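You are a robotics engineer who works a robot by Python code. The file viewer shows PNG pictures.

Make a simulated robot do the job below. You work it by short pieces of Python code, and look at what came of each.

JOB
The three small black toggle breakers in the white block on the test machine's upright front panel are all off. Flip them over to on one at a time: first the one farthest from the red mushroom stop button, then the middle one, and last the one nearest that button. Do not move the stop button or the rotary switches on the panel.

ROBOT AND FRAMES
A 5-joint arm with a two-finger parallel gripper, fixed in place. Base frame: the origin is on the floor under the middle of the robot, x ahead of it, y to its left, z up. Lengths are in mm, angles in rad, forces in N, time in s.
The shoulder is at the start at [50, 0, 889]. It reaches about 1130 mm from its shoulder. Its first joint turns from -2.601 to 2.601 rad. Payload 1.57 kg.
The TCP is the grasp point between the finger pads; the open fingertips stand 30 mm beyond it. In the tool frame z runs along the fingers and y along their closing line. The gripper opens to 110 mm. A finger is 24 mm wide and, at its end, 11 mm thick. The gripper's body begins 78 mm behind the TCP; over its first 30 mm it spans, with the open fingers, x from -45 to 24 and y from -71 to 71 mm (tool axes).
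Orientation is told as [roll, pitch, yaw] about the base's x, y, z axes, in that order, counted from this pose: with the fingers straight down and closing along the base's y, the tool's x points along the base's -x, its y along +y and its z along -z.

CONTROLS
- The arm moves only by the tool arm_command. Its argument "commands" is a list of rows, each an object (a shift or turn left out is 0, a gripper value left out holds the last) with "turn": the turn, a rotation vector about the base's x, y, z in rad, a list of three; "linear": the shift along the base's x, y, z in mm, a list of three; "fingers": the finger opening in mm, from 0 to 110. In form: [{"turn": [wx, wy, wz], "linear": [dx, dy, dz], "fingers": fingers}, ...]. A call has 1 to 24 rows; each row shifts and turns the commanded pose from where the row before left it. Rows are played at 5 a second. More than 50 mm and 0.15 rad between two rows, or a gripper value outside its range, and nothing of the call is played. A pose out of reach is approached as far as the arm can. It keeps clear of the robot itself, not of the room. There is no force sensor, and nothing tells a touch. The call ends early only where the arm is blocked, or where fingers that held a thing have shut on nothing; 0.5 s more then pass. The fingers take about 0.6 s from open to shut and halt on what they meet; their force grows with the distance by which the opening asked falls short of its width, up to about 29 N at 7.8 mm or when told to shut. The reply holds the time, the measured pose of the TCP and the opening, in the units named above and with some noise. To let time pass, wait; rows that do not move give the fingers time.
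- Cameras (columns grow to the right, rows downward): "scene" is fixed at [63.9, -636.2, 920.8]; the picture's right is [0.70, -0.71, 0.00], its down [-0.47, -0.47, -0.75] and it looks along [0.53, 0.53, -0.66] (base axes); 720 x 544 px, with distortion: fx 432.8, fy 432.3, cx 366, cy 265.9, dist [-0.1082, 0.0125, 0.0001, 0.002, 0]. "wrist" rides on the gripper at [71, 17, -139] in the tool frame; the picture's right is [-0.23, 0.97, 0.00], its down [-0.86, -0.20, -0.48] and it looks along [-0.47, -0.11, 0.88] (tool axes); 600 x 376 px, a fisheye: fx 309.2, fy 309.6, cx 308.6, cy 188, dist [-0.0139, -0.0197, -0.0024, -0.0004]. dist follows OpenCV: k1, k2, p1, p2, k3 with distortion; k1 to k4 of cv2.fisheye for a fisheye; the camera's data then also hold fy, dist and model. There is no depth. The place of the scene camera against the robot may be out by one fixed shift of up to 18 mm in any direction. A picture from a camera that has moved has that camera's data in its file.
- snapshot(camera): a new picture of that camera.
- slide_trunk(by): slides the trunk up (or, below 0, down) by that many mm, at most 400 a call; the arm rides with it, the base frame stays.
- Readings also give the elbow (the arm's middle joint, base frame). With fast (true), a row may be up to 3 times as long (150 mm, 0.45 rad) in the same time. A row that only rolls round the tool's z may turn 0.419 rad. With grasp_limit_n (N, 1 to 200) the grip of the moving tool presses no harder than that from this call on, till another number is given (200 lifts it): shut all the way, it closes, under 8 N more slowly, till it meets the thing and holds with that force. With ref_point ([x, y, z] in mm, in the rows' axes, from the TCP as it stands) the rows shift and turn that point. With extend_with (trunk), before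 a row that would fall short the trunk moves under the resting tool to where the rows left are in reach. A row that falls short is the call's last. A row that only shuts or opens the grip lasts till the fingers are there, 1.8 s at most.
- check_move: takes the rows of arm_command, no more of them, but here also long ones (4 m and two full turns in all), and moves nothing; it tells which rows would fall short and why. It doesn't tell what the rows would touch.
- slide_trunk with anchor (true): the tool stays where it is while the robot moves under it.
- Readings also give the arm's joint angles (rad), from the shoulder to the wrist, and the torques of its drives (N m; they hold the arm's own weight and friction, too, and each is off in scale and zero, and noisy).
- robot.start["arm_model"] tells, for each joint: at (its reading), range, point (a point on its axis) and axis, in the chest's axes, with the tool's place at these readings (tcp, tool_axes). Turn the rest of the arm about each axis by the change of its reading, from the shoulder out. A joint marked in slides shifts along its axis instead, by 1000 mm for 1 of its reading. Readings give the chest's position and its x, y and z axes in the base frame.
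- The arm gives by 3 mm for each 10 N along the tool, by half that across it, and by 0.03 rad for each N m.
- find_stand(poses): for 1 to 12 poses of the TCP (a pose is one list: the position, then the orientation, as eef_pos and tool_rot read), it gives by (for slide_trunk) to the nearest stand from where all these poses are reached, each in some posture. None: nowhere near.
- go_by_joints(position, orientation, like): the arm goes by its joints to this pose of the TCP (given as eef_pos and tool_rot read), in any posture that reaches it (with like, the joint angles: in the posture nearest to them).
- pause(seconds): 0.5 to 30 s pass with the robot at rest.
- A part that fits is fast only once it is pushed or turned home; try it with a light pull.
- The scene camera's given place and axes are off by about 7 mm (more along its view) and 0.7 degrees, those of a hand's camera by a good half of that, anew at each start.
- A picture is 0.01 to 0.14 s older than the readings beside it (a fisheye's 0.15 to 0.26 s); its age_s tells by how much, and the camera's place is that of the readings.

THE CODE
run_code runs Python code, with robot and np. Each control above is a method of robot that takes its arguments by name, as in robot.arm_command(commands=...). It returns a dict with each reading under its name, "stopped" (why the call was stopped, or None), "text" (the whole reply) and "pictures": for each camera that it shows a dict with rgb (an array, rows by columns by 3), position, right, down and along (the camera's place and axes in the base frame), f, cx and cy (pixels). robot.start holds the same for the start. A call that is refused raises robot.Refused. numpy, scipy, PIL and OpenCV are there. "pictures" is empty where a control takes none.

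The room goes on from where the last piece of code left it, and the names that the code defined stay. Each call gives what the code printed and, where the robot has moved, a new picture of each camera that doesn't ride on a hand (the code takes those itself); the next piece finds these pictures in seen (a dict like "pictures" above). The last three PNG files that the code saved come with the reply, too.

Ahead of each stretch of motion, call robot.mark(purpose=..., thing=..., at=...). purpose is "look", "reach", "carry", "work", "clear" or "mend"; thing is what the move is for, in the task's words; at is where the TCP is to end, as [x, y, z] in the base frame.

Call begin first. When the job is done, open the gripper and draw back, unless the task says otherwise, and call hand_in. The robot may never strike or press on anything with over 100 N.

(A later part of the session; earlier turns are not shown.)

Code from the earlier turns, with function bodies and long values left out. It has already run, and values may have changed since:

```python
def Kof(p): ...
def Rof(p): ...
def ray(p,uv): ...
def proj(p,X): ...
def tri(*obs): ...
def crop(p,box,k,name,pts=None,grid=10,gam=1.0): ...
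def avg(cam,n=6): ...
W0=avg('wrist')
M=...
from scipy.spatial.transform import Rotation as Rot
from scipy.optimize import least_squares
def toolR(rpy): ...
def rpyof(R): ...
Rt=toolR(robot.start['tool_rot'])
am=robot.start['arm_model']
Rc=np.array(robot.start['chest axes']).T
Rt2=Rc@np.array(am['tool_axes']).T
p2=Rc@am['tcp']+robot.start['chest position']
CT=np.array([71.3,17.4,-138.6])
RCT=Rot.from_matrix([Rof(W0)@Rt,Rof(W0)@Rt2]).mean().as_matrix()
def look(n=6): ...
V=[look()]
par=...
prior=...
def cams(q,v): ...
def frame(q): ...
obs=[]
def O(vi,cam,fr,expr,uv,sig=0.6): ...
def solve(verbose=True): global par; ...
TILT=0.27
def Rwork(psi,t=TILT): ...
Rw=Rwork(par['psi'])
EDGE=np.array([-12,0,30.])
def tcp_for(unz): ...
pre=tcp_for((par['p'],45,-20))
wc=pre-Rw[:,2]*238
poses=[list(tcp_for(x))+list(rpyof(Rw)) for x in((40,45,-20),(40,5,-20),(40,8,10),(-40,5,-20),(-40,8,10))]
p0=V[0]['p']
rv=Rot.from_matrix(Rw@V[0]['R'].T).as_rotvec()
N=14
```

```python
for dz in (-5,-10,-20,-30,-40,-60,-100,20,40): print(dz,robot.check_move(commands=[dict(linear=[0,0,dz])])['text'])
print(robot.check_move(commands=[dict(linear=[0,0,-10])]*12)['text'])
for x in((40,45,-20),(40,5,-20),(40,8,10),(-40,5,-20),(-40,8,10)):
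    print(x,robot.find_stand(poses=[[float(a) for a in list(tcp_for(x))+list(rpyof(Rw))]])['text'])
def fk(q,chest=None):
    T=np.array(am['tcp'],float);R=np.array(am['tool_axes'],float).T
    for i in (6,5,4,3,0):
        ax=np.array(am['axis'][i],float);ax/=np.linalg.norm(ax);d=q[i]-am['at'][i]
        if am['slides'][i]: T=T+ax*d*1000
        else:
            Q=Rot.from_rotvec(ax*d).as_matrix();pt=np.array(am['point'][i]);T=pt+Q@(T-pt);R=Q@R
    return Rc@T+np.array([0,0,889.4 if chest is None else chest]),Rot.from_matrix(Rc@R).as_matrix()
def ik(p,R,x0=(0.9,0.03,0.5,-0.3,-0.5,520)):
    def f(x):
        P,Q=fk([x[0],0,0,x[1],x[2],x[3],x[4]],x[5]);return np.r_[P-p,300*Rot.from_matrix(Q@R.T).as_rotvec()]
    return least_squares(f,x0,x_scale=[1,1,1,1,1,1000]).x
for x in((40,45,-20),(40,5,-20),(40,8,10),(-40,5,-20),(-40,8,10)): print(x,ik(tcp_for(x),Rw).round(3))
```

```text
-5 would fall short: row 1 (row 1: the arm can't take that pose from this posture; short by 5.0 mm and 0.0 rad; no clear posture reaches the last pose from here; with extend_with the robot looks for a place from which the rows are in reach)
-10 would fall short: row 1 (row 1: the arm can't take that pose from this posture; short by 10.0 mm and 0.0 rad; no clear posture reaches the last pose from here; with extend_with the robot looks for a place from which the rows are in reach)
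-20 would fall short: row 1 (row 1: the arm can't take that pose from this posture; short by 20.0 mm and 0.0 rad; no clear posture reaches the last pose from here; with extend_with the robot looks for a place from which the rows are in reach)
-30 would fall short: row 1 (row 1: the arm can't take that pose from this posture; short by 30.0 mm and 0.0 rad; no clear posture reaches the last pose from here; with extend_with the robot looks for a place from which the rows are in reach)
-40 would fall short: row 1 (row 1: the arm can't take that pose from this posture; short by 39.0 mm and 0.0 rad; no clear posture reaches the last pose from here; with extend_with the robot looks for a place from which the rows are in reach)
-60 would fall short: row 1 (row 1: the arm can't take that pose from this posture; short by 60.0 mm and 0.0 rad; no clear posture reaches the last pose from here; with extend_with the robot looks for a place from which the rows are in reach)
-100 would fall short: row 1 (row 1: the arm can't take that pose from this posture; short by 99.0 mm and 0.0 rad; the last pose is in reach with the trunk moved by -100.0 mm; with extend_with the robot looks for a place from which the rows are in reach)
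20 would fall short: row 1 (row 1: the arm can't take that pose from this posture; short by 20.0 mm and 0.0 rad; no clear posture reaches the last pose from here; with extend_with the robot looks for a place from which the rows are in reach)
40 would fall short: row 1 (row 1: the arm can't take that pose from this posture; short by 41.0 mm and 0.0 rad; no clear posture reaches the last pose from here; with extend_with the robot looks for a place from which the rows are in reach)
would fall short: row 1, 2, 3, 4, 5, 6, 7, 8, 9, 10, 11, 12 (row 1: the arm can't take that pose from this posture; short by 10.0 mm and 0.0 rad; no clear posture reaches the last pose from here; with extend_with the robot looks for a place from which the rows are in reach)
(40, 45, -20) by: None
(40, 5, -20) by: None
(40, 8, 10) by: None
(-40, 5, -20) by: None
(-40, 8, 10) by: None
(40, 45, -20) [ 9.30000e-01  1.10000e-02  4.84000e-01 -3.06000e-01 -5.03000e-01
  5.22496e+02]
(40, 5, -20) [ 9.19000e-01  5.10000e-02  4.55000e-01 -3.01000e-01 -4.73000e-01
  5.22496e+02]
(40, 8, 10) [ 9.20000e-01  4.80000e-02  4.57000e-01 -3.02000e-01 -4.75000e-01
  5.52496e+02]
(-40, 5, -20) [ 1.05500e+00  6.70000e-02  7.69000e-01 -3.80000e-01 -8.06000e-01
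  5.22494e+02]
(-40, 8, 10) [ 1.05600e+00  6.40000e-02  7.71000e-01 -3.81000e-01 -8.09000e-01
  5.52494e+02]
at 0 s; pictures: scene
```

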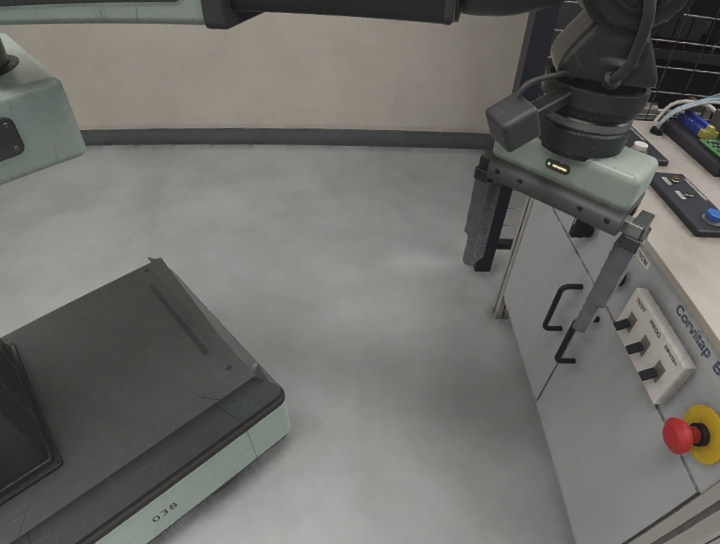

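```python
robot.mark(purpose='reach',thing='toggle breaker farthest from the stop button',at=[386.5,-550.8,281.0])
r=robot.slide_trunk(by=-370);print(r['text'])
V.append(look());v=V[-1];print(v['p'],rpyof(v['R']))
C=cams(par,v);q=par
TP=np.array([(q['fx'],55,30),(-q['fx'],55,30),(q['fx'],-55,30),(q['xs'],q['y1'],q['zs']),(q['xs'],q['y2'],q['zs']),(q['xs'],-q['y2'],q['zs']),(q['xs'],-q['y1'],q['zs']),(q['lx'],q['ly'],q['lz'])])
uv=proj(C['s'],v['p']+TP@v['R'].T);print(uv.round(1))
x0,y0=(uv.min(0)-25).astype(int);x1,y1=(uv.max(0)+25).astype(int)
crop(v['scene'],(x0,y0,x1,y1),8,'s0.png',pts=uv,gam=.7)
crop(v['scene'],(480,100,720,500),3,'s1.png',grid=20)
crop(v['wrist'],(0,0,600,376),2,'w0.png',grid=50)
```

```text
time_s: 4.6
eef_pos: [386.2, -550.9, 280.2]
tool_rot: [-0.001, 0.0, 0.0]
width: 110.0
joint angles: [1.021, 0.0, 0.0, 0.124, -0.002, -1.569, -1.021]
joint torques: [0.0, 0.12, -0.06, 0.22, 0.0, -0.04, -0.02]
elbow: [332.8, -467.7, 521.2]
trunk travel left (down, up): [-14.0, 956.0]
chest position: [0.7, 0.1, 518.7]
chest axes: [[1.0, 0.0002, 0.0], [-0.0002, 1.0, 0.0], [0.0, 0.0, 1.0]]
[ 387.95911561 -551.68090536  280.065989  ] [-0.00222062 -0.00037866  0.00037599]
[[429.7 437.4]
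 [438.5 428.1]
 [486.5 485.2]
 [439.8 408.6]
 [451.7 418.1]
 [481.9 442.2]
 [495.  452.5]
 [465.2 418.7]]
at 5 s; pictures: scene, s0.png, s1.png, w0.png
```

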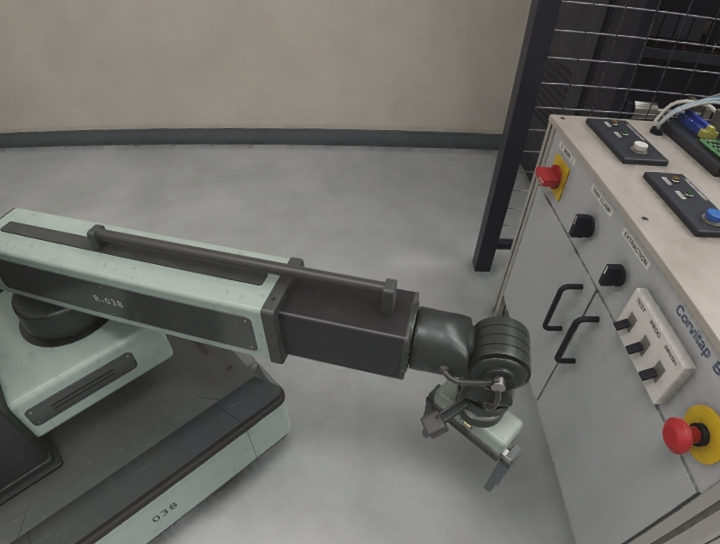

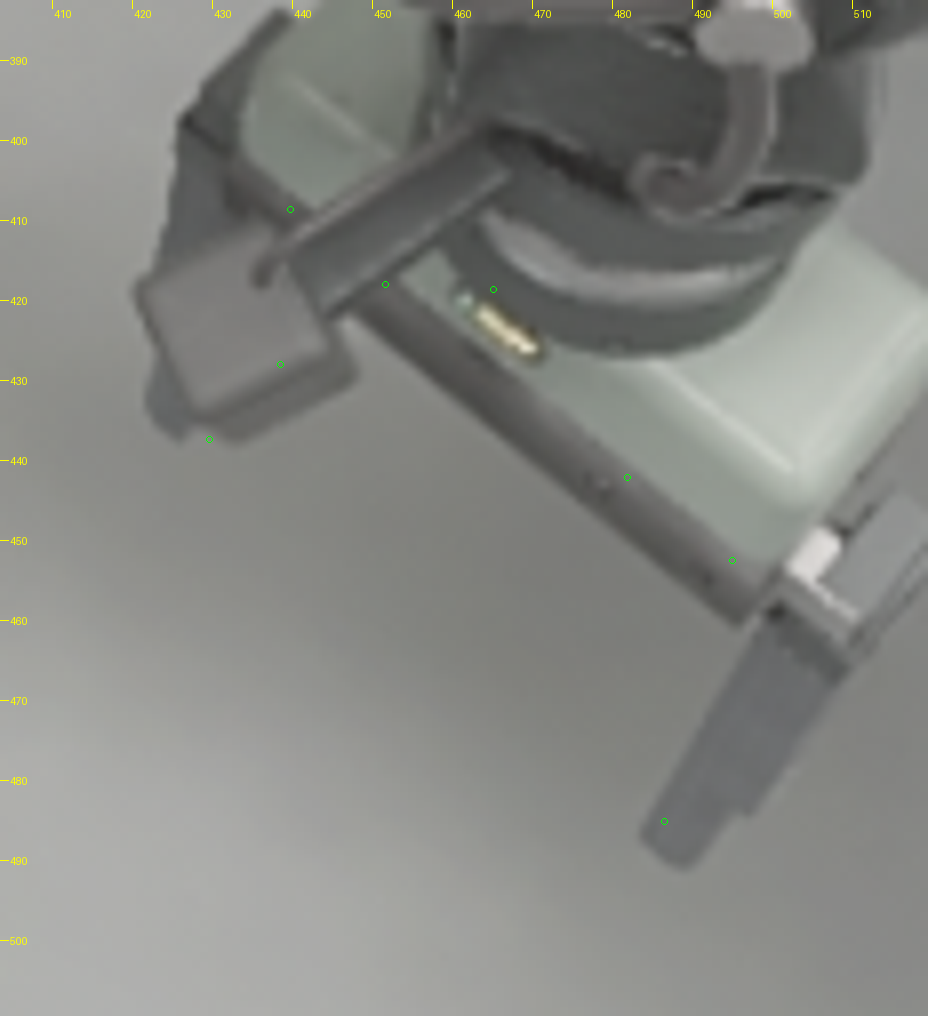

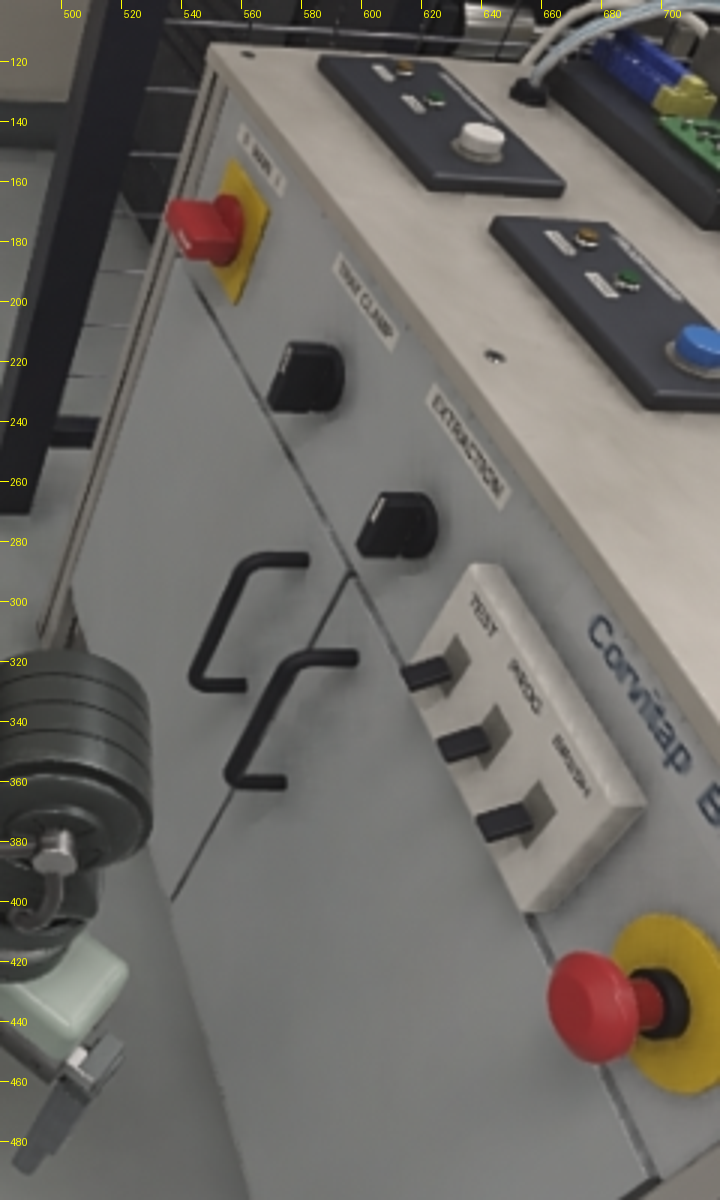

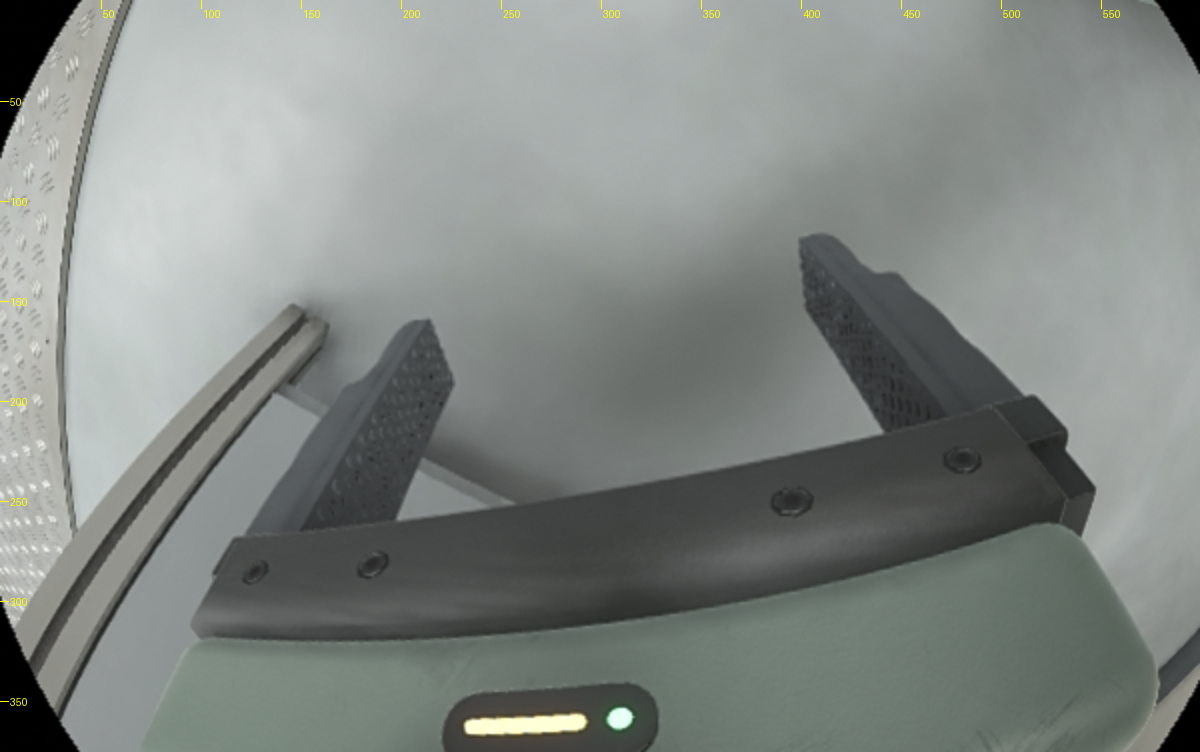

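```python
CT=np.array([71,17,-139.])
def setpose(v,p,R):
    v['p']=np.array(p,float);v['R']=R;w=v['wrist'];w['position']=v['p']+R@CT
    w['right'],w['down'],w['along']=RCT@R.T
Rd=toolR([-0.0015,0,0])
setpose(V[0],[386.7,-550.6,650.9],Rd);setpose(V[1],[386.7,-550.7,280.2],Rd)
O(1,'s','T','(lx,ly,lz)',(461.5,420),.5);O(1,'s','T','(xs,-y2,zs)',(478.3,443.2),.7);O(1,'s','T','(xs,-y1,zs)',(491.3,454),.8);O(1,'s','T','(fx,-55,fz)',(483.2,486.7),1);O(1,'s','T','(fx,55,fz)',(426,438),1)
par.update(su2=155,sz2=-50,su3=450,hz2=-90,ru=120,rz=0,rn=15)
O(0,'s','P','(su,d,cz)',(597,290.3),1.2);O(0,'s','P','(su3,d,cz)',(544.5,194),1.2)
O(0,'s','P','(h1u,d,hz2)',(599,318.7),1);O(0,'s','P','(h2u,d,hz2)',(582.5,286),1)
for k in('su2','sz2','ru','rz','rn'): par.pop(k)
solve()
ZW=280.2+238.0   # height of the wrist centre
def pose_for(unz):
    Op,F=frame(par);E=Op+F@np.array(unz,float)
    L=np.hypot(268,12);t=np.arcsin((ZW-E[2])/L)+np.arctan2(12,268)
    R=Rwork(par['psi'],t);return E-R@EDGE,R
CH=518.7
print(fk(r['joint angles'],CH)[0])
pp,Rp=pose_for((par['p'],42,-24));x=ik(pp,Rp);print(pp,rpyof(Rp),x)
q0=np.array([1.0215,0,0,.1248,-.001,-1.5695,-1.0213]);q1=np.array([x[0],0,0,*x[1:5]])
N=18;Op,F=frame(par);path=[]
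for i in range(N+1):
    s=i/N;s=0.5*s+0.5*(3*s*s-2*s**3)
    P,R=fk(q0+(q1-q0)*s,CH);path.append((P,R));print((F.T@(P+R@EDGE-Op)).round(0),end=' ')
def rows_of(path,fing=None):
    rows=[]
    for i in range(1,len(path)):
        d=dict(linear=[float(a) for a in path[i][0]-path[i-1][0]],turn=[float(a) for a in Rot.from_matrix(path[i][1]@path[i-1][1].T).as_rotvec()])
        if fing is not None: d['fingers']=float(fing[i-1])
        rows.append(d)
    return rows
rows=rows_of(path,np.clip(110-(np.arange(N)+1)*13.75,0,110))
print(max(np.linalg.norm(a['linear']) for a in rows),max(np.linalg.norm(a['turn']) for a in rows))
print(robot.check_move(commands=rows)['text'])
```

```text
cost 19.844113262760384 144
sx=9.0±2.7, sy=-7.8±1.6, sz=-13.7±1.2, sa=-0.021±0.001, sb=-0.006±0.004, sc=0.004±0.005, wx=-3.0±0.8, wy=-0.5±0.3, wz=4.0±1.0, wa=0.005±0.002, wb=-0.006±0.003, wc=-0.002±0.003, Ox=557.2±2.7, Oy=-670.7±1.2, Oz=485.3±2.7, psi=-0.786±0.007, p=39.7±0.4, a=8.0±0.3, b=13.5±0.4, c=5.9±0.3, nt=18.3±0.6, zt=-8.6±0.8, nb=17.1±0.8, zb=-11.6±1.0, zr=-0.7±0.9, xs=22.8±0.6, y1=45.4±0.4, y2=24.9±0.2, zs=-86.1±1.1, lx=24.3±0.9, ly=6.5±0.2, lz=-110.0±1.1, fx=11.4±0.3, fz=29.8±0.7, d=-20.3±3.9, su=154.4±5.2, sz_=-390.7±10.6, h1u=117.2±4.5, h2u=192.1±5.6, hz=-195.7±7.3, cu=-169.6±2.6, cz=-54.9±5.1, bw=64.8±1.3, bt=40.8±1.7, bb=-33.6±2.8, su3=436.6±9.9, hz2=-83.1±5.4
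[ 386.4358899  -549.62349534  280.90051934]
[ 532.96063522 -590.21606157  457.33548433] [-3.33066907e-16 -1.31219022e+00 -7.85783713e-01] [ 9.28004348e-01  1.41370763e-02  4.91576165e-01 -2.94321725e-01
 -5.10039726e-01  5.17959964e+02]
[ -27.  197. -234.] [ -23.  188. -234.] [ -18.  177. -232.] [ -11.  165. -229.] [  -4.  151. -224.] [   3.  136. -218.] [  11.  121. -209.] [  18.  106. -197.] [  25.   92. -184.] [  31.   79. -168.] [  37.   68. -151.] [  41.   59. -133.] [  43.   51. -114.] [ 45.  46. -95.] [ 45.  43. -77.] [ 44.  41. -61.] [ 43.  41. -46.] [ 41.  41. -33.] [ 40.  42. -23.] 18.244685679328686 0.10558283818232811
every row is in reach
at 5 s; pictures: scene
```

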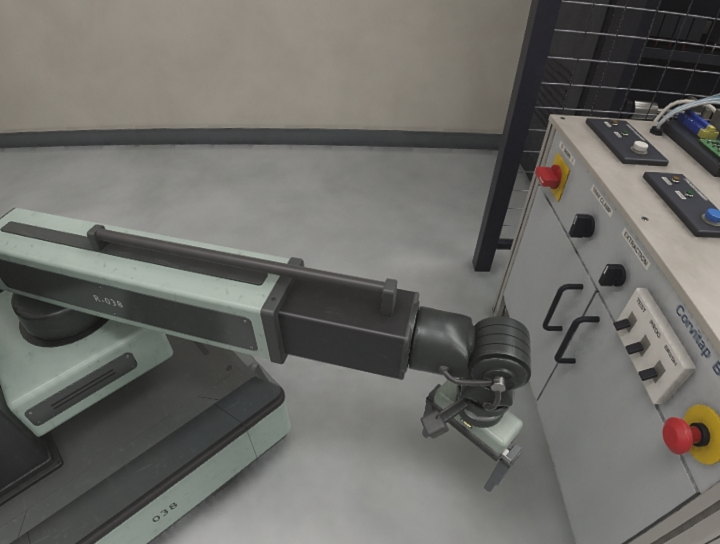

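```python
robot.mark(purpose='reach',thing='toggle breaker farthest from the stop button',at=[float(a) for a in pp.round(1)])
r=robot.arm_command(commands=rows);print(r['text'],r['stopped'])
cmd=path[-1]
def view(r):
    v=look();print('cam-derived',v['p'].round(1),rpyof(v['R']).round(4),'cmd',cmd[0].round(1),rpyof(cmd[1]).round(4))
    setpose(v,0.65*np.array(r['eef_pos'])+0.35*v['p'],Rot.from_matrix([v['R'],toolR(r['tool_rot'])]).mean().as_matrix())
    V.append(v);Op,F=frame(par);print('edge unz',(F.T@(v['p']+v['R']@EDGE-Op)).round(1));return v
v=view(r)
def model_pts():
    q=par;Op,F=frame(q);L=[]
    for i in(1,0,-1):
        for s in(1,-1):
            L+=[(i*q['p']+s*q['a'],0,q['b']),(i*q['p']+s*q['a'],0,-q['b']),(i*q['p']+s*q['c'],q['nt'],q['zt']),(i*q['p']+s*q['c'],q['nb'],q['zb'])]
    return Op+np.array(L)@F.T
C=cams(par,v);uv=proj(C['w'],model_pts())
x0,y0=(uv.min(0)-25).astype(int);x1,y1=(uv.max(0)+25).astype(int)
crop(v['wrist'],(x0,y0,x1,y1),7,'w1.png',pts=uv,gam=.7)
crop(v['wrist'],(0,0,600,376),2,'w0.png',grid=50)
FT=np.array([(-11.5,0,30),(-11.5,11,30),(-11.5,-11,30),(11.5,-11,30)])
crop(v['scene'],(560,290,680,390),10,'s0.png',pts=proj(C['s'],v['p']+FT@v['R'].T),gam=.7)
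```

```text
time_s: 8.5
eef_pos: [531.7, -590.7, 456.2]
tool_rot: [0.009, -1.312, -0.798]
width: 0.1
joint angles: [0.929, 0.0, 0.0, 0.014, 0.482, -0.295, -0.499]
joint torques: [-0.41, 0.12, -0.05, 0.4, 0.15, 1.44, 0.0]
elbow: [310.3, -352.1, 519.7]
joints allow a turn about the tool's z of: [3.491, -2.443]
trunk travel left (down, up): [-14.0, 956.0]
chest position: [0.7, 0.1, 518.8]
chest axes: [[1.0, 0.0002, 0.0], [-0.0002, 1.0, 0.0], [0.0, 0.0, 1.0]] None
cam-derived [ 532.8 -591.1  456.5] [ 0.0073 -1.3088 -0.7956] cmd [ 533.  -590.2  458.1] [-0.     -1.3122 -0.7858]
edge unz [ 38.6  42.2 -25.1]
at 9 s; pictures: scene, w1.png, w0.png, s0.png
```

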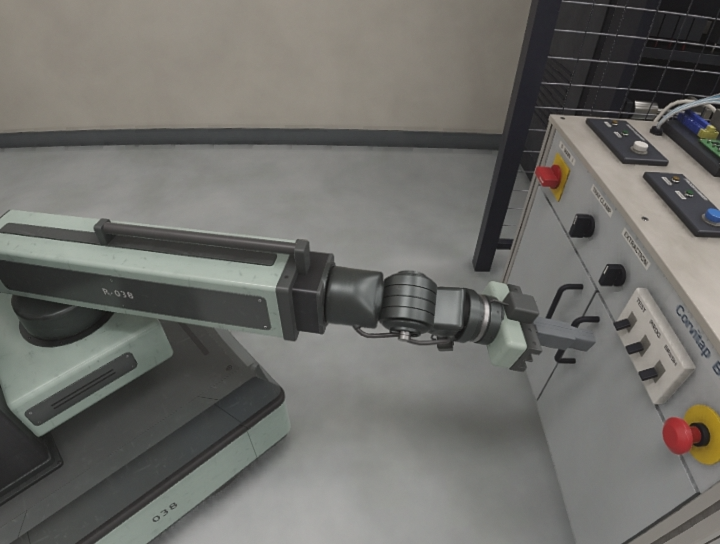

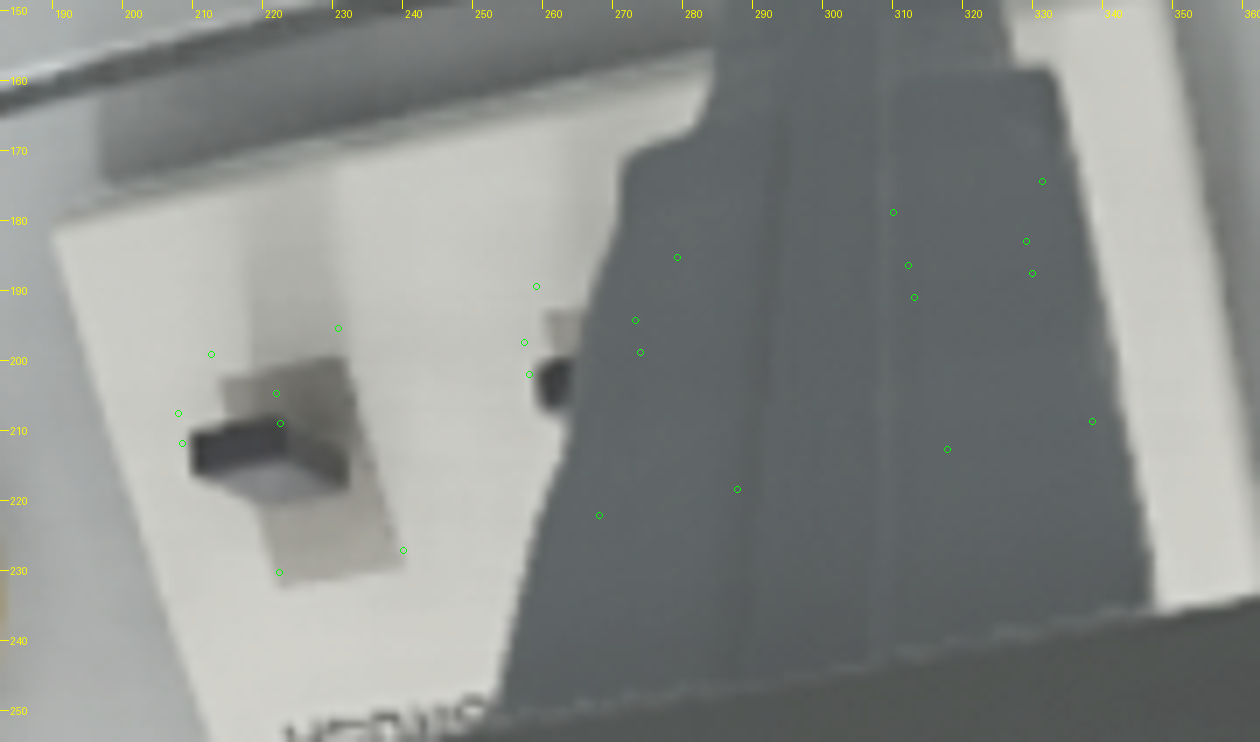

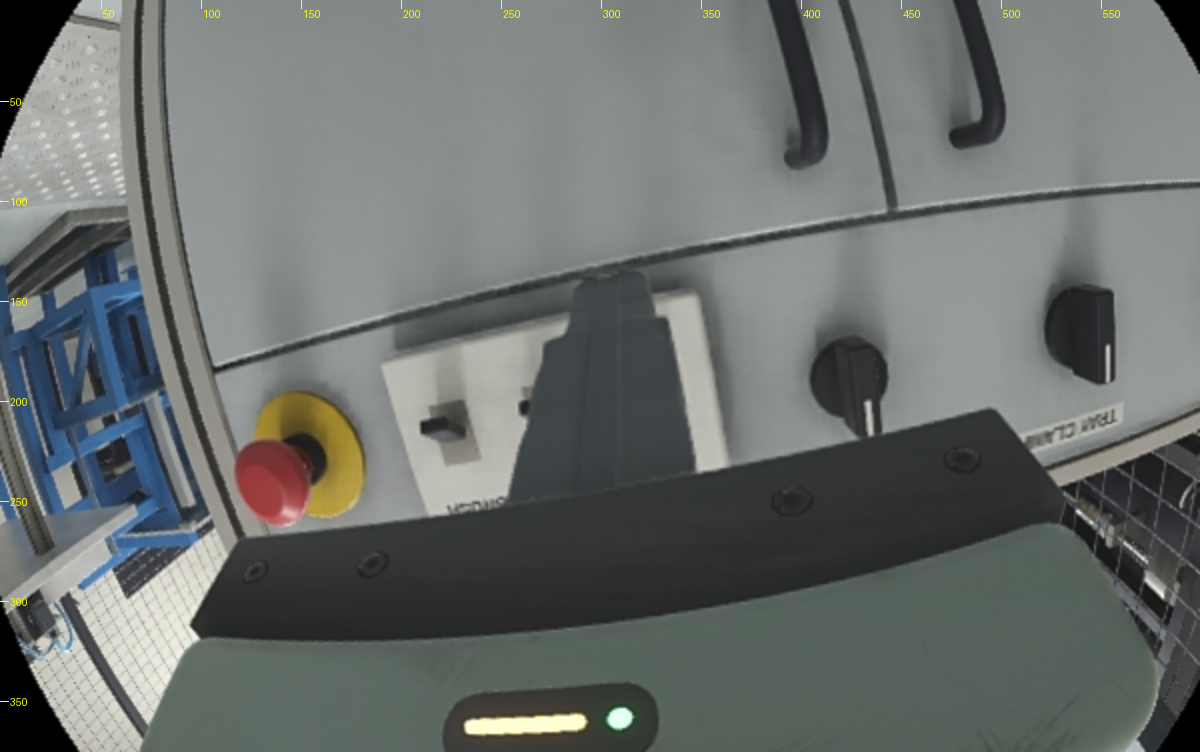

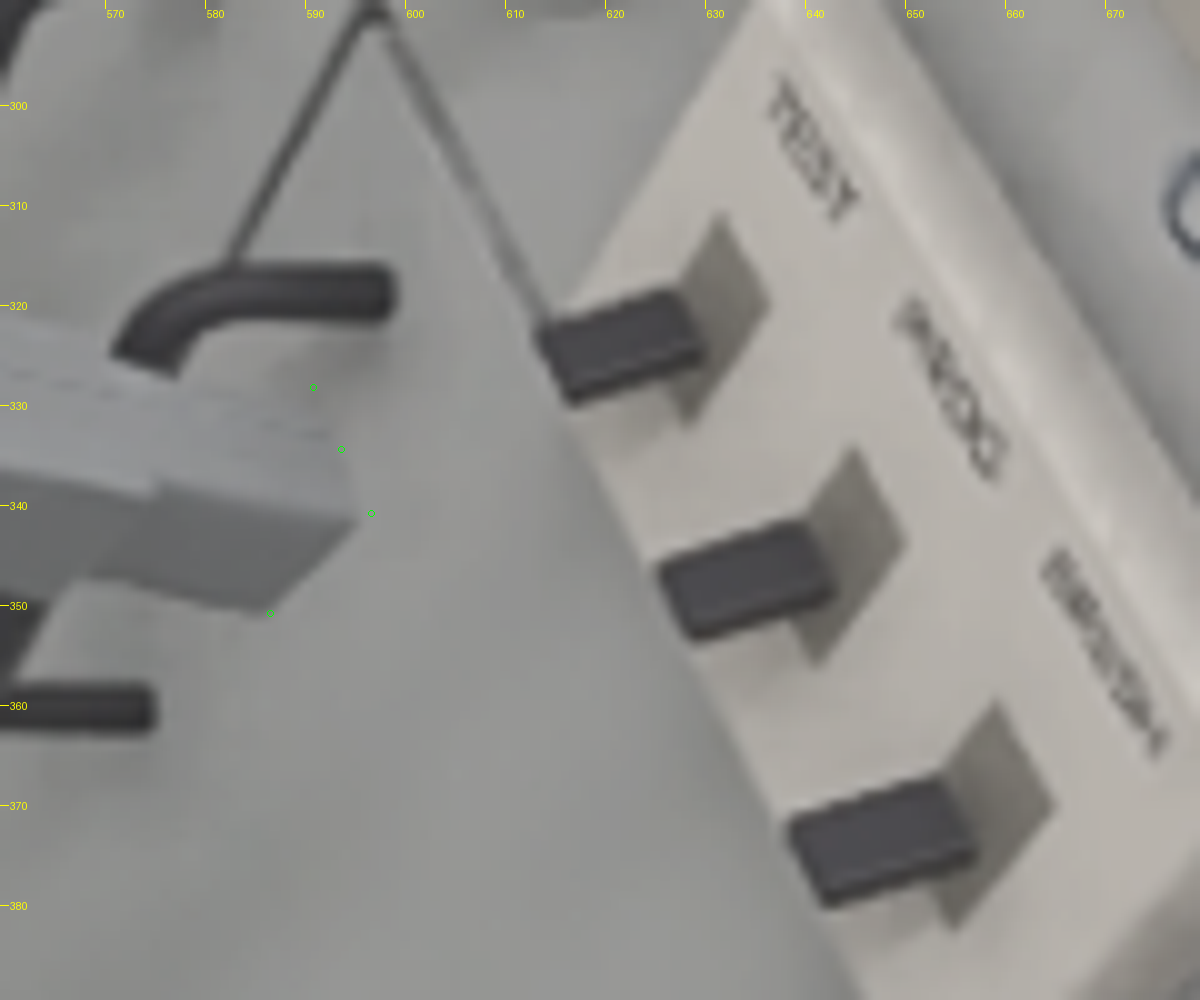

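```python
for e,uv in (('(-p-a,0,-b)',(213.7,202.6)),('(-p+a,0,-b)',(231.7,199)),('(-p-a,0,b)',(222.3,232.5)),('(-p+a,0,b)',(240.2,229.6)),('(-p-c,nb,zb)',(209.3,210.2)),('(-p+c,nb,zb)',(222.7,207.7)),('(-p-c,nt,zt)',(210,216.3)),('(-p+c,nt,zt)',(223.5,213.7)),('(-p+c,0,zr)',(232.5,219)),('(-a,0,-b)',(260,193)),('(-c,nb,zb)',(258.8,200.5)),('(-c,nt,zt)',(260,207.5))): O(2,'w','P',e,uv)
O(2,'w','P','(su,d,cz)',(446,107.5),1.5);O(2,'w','P','(cu,d,cz)',(107,185),3);O(2,'w','P','(h1u,d,hz2)',(396.5,78.5),1.5);O(2,'w','P','(h2u,d,hz2)',(478.5,68),1.5)
O(2,'s','T','(-fx,-11,fz)',(595.2,341.5),.7);O(2,'s','T','(fx,-11,fz)',(585.5,351.2),.7)
solve()
Op,F=frame(par);v=V[-1];print('edge unz',(F.T@(v['p']+v['R']@EDGE-Op)).round(1),(F.T@(cmd[0]+cmd[1]@EDGE-Op)).round(1))
print('wrist centre',v['p']-238*v['R'][:,2],cmd[0]-238*cmd[1][:,2])
```

```text
cost 35.80521599118545 180
sx=7.2±2.1, sy=-9.2±1.0, sz=-12.7±0.9, sa=-0.020±0.001, sb=-0.009±0.003, sc=0.006±0.003, wx=-2.7±0.6, wy=-0.3±0.3, wz=2.6±0.7, wa=0.007±0.002, wb=-0.006±0.002, wc=-0.002±0.002, Ox=556.0±0.4, Oy=-670.4±0.6, Oz=488.2±0.4, psi=-0.786±0.005, p=39.8±0.2, a=8.0±0.2, b=13.2±0.2, c=5.4±0.2, nt=18.6±0.4, zt=-7.7±0.3, nb=16.4±0.5, zb=-11.8±0.3, zr=1.3±0.7, xs=22.8±0.6, y1=45.6±0.3, y2=25.0±0.2, zs=-87.2±0.8, lx=24.2±0.9, ly=6.6±0.2, lz=-111.1±0.8, fx=11.4±0.3, fz=28.9±0.6, d=-16.0±1.2, su=149.4±1.4, sz_=-379.0±4.4, h1u=112.9±1.2, h2u=187.0±1.6, hz=-187.7±2.4, cu=-169.9±2.0, cz=-48.7±1.1, bw=64.8±1.2, bt=40.9±1.7, bb=-33.1±2.8, su3=429.2±5.1, hz2=-77.0±0.9
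(0, 's', 'P', '(1*p+c,0,zr)') [ 1.7 -0.1]
(0, 's', 'P', '(0*p+c,0,zr)') [1.7 0.1]
(0, 's', 'P', '(-1*p+c,0,zr)') [1.8 0.2]
(2, 'w', 'P', '(-p+c,0,zr)') [ 1.1 -2.2]
edge unz [ 39.2  41.1 -28. ] [ 40.4  40.9 -26.2]
wrist centre [ 369.94516937 -427.74076755  517.55644981] [ 370.32809057 -427.45806283  518.94003586]
at 9 s; pictures: none, as the robot has not moved
```

```python
ZW=518.0
cur=np.array([39.5,41,-27.5])
def go(pts,purpose,thing,fing=None):
    global cur,cmd
    path=[pose_for(x) for x in [cur]+list(pts)];rows=rows_of(path,fing)
    t=robot.check_move(commands=rows)['text']
    assert 'every row' in t,t
    robot.mark(purpose=purpose,thing=thing,at=[float(a) for a in path[-1][0].round(1)])
    r=robot.arm_command(commands=rows);cur=np.array(pts[-1],float);cmd=path[-1]
    Op,F=frame(par)
    print(purpose,'aim',cur,'meas',(F.T@(np.array(r['eef_pos'])+toolR(r['tool_rot'])@EDGE-Op)).round(1),r['stopped'],r['joint angles'],r['joint torques'])
    return r
def meas(r):
    Op,F=frame(par);return F.T@(np.array(r['eef_pos'])+toolR(r['tool_rot'])@EDGE-Op)
def flick(u): return [(u,6,-15),(u,7,-12),(u,8.3,-9),(u,9.3,-6),(u,10,-3),(u,10.7,0),(u,11.5,2.5)]
T1='toggle breaker farthest from the stop button'
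r=go([(39.6,35,-26.5),(39.8,26,-25),(40,17,-23.3),(40,10,-21.3),(40,6,-18.5)],'reach',T1)
assert r['stopped'] is None and np.abs(meas(r)-cur).max()<3.5
r=go(flick(40),'work',T1)
v=view(r);C=cams(par,v)
crop(v['scene'],(570,280,690,390),9,'s0.png',pts=proj(C['s'],v['p']+FT@v['R'].T),gam=.7)
crop(v['wrist'],(100,40,460,260),3,'w0.png',grid=50)
```

```text
reach aim [ 40.    6.  -18.5] meas [ 40.5   6.  -18.5] None [0.918, 0.0, 0.0, 0.047, 0.508, -0.26, -0.52] [0.22, 0.11, -0.05, -0.58, 0.29, 1.34, -0.06]
work aim [40.  11.5  2.5] meas [39. 11.  2.] None [0.922, 0.0, 0.0, 0.038, 0.728, -0.199, -0.738] [-0.46, 0.14, -0.04, -0.1, 0.38, 2.1, 0.02]
cam-derived [ 553.3 -613.7  484.4] [ 0.0048 -1.4215 -0.7929] cmd [ 553.9 -611.8  483.2] [ 0.     -1.4241 -0.7857]
edge unz [38.7 10.8  2.6]
at 12 s; pictures: scene, s0.png, w0.png
```

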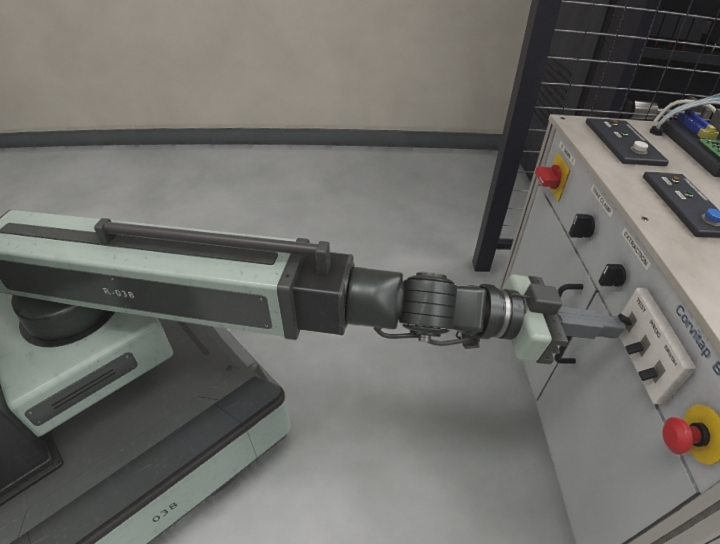

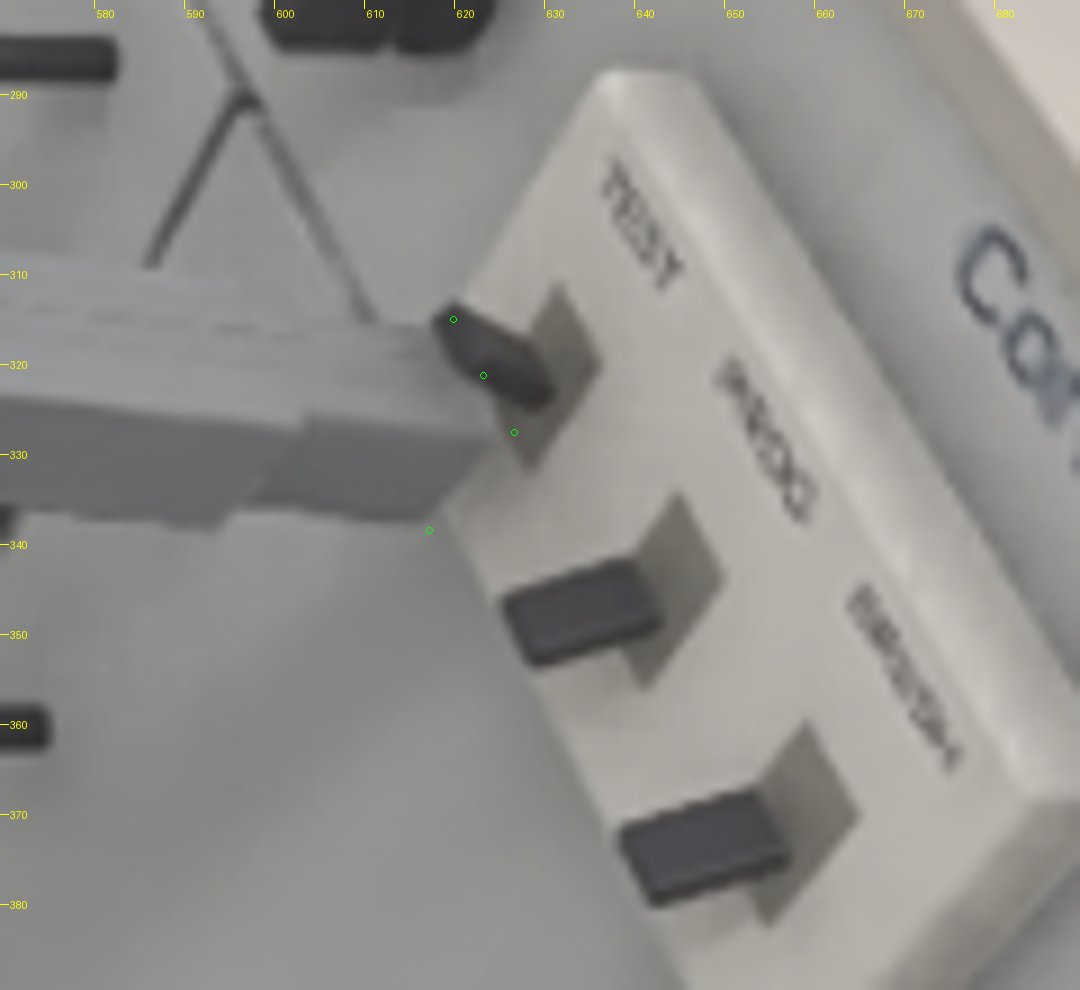

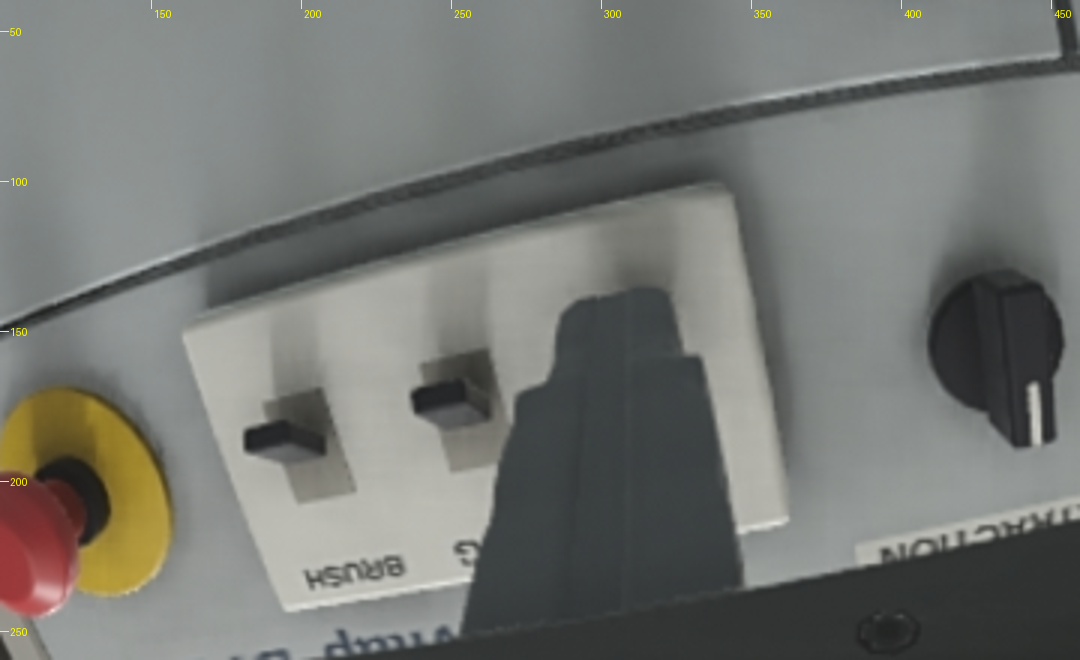

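```python
def across(u): return [(u+39,11.5,-2.5),(u+35,11.5,-10.5),(u+28,11,-17.5),(u+19,10,-21),(u+10,8,-22),(u+3,6.5,-21),(u,6,-18.5)]
r=go(across(0),'reach','middle toggle breaker')
v=view(r);C=cams(par,v)
def onpts():
    q=par;Op,F=frame(q)
    return Op+np.array([(i*q['p']+s*q['c'],n_,-z_) for i in(1,0,-1) for s in(1,-1) for n_,z_ in((q['nt'],q['zt']),(q['nb'],q['zb']))])@F.T
crop(v['scene'],(570,280,690,390),9,'s0.png',pts=proj(C['s'],onpts()),gam=.7)
crop(v['wrist'],(100,40,460,260),3,'w0.png',grid=50,pts=proj(C['w'],onpts()))
```

```text
reach aim [  0.    6.  -18.5] meas [  0.5   5.5 -17.6] None [0.988, 0.0, 0.0, 0.054, 0.717, -0.302, -0.74] [-0.4, 0.13, -0.07, 0.52, 0.23, 1.27, 0.04]
cam-derived [ 530.6 -644.3  465.7] [ 0.0071 -1.3446 -0.7939] cmd [ 529.2 -643.6  464.7] [ 0.     -1.345  -0.7857]
edge unz [  0.5   5.2 -17.5]
at 13 s; pictures: scene, s0.png, w0.png
```

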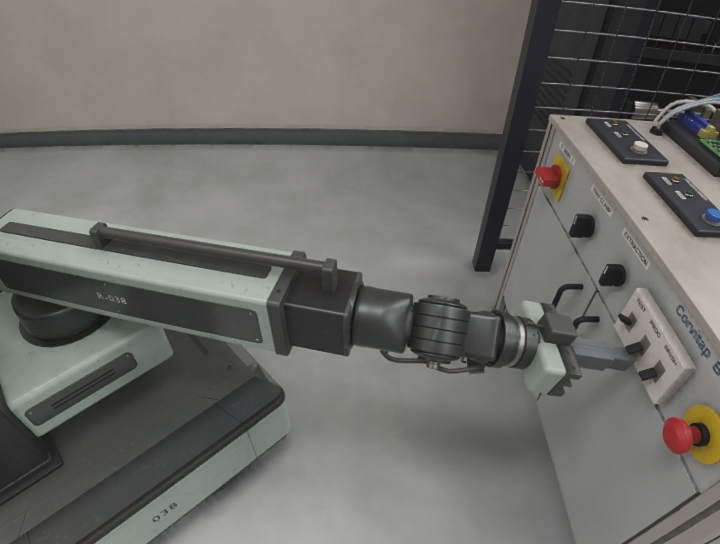

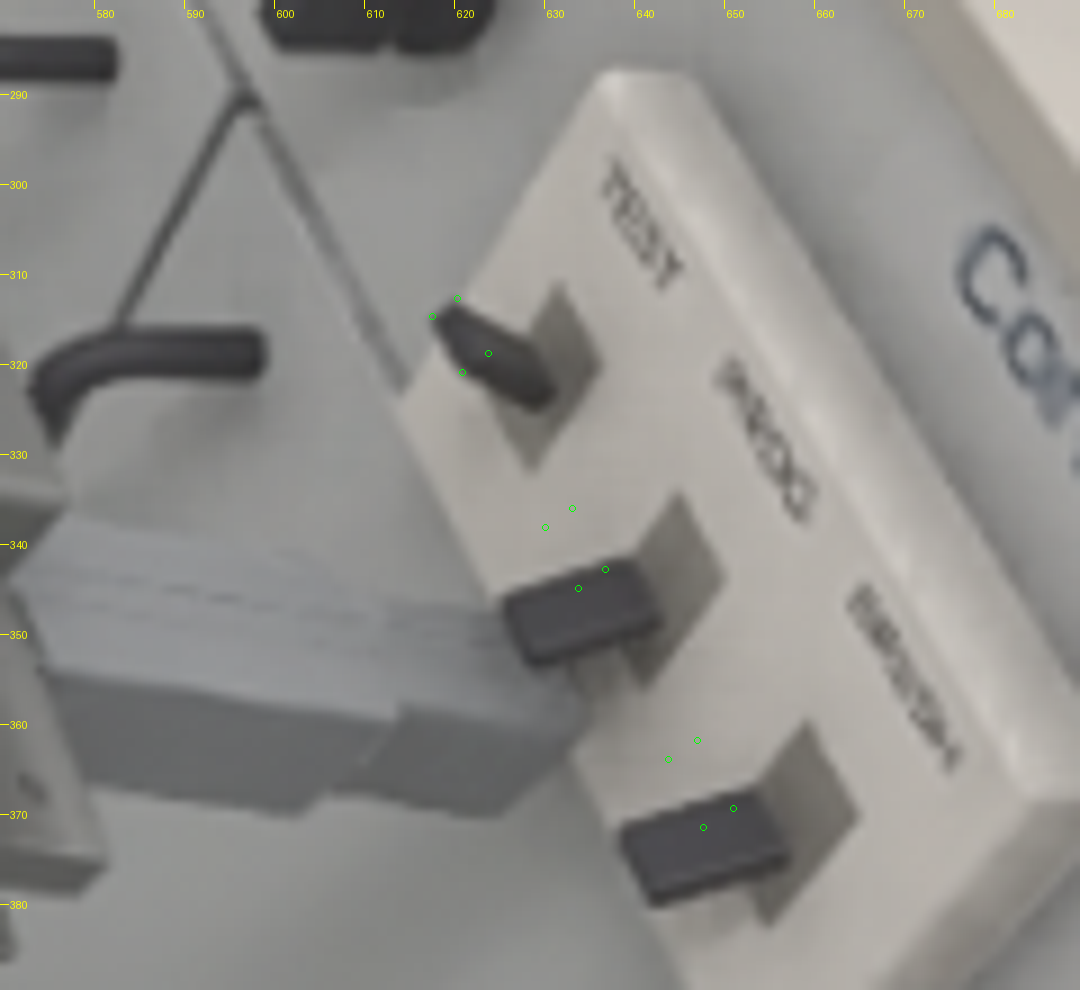

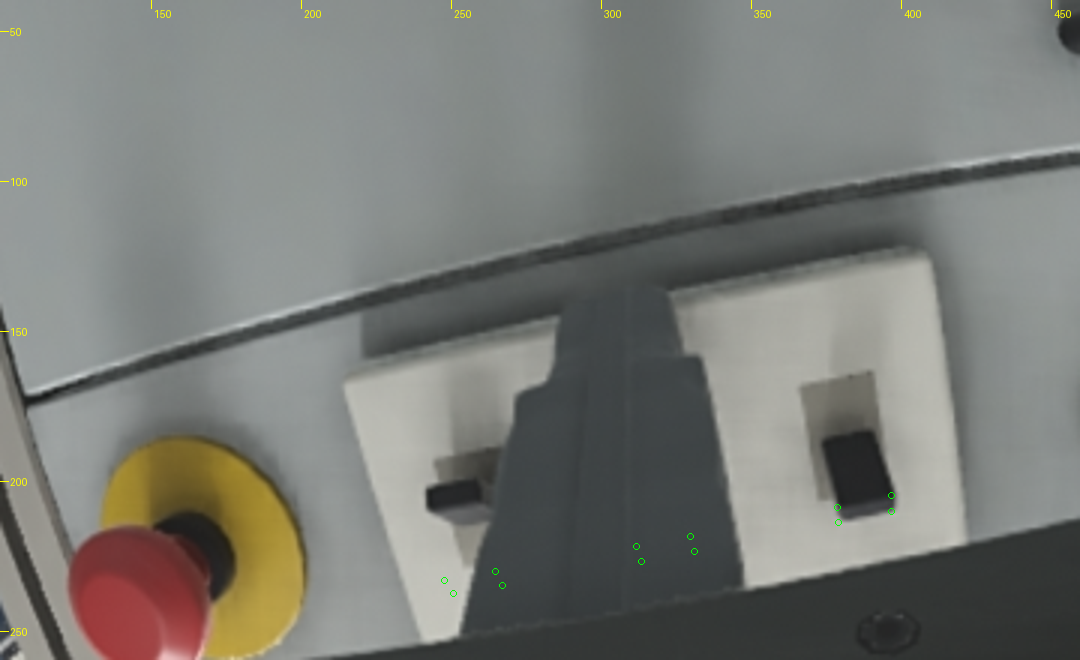

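```python
r=go(flick(0),'work','middle toggle breaker')
assert r['stopped'] is None and np.abs(meas(r)-cur).max()<3
r=go(across(-40),'reach','toggle breaker nearest the stop button')
v=view(r);C=cams(par,v)
crop(v['scene'],(580,290,700,410),9,'s0.png',pts=proj(C['s'],onpts()),gam=.7)
crop(v['wrist'],(140,60,500,280),3,'w0.png',grid=50,pts=proj(C['w'],onpts()))
```

```text
work aim [ 0.  11.5  2.5] meas [-0.8 12.1  2.8] None [0.993, 0.0, 0.0, 0.045, 0.944, -0.255, -0.96] [0.04, 0.14, -0.05, 0.05, 0.4, 1.21, 0.03]
reach aim [-40.    6.  -18.5] meas [-39.6   6.2 -17.3] None [1.056, 0.0, 0.0, 0.063, 0.871, -0.353, -0.902] [0.08, 0.13, -0.06, 0.05, 0.45, 1.07, -0.04]
cam-derived [ 501.5 -672.2  464.8] [-0.0026 -1.3456 -0.7794] cmd [ 500.9 -671.9  464.7] [ 0.     -1.345  -0.7857]
edge unz [-39.6   5.9 -17.7]
at 17 s; pictures: scene, s0.png, w0.png
```

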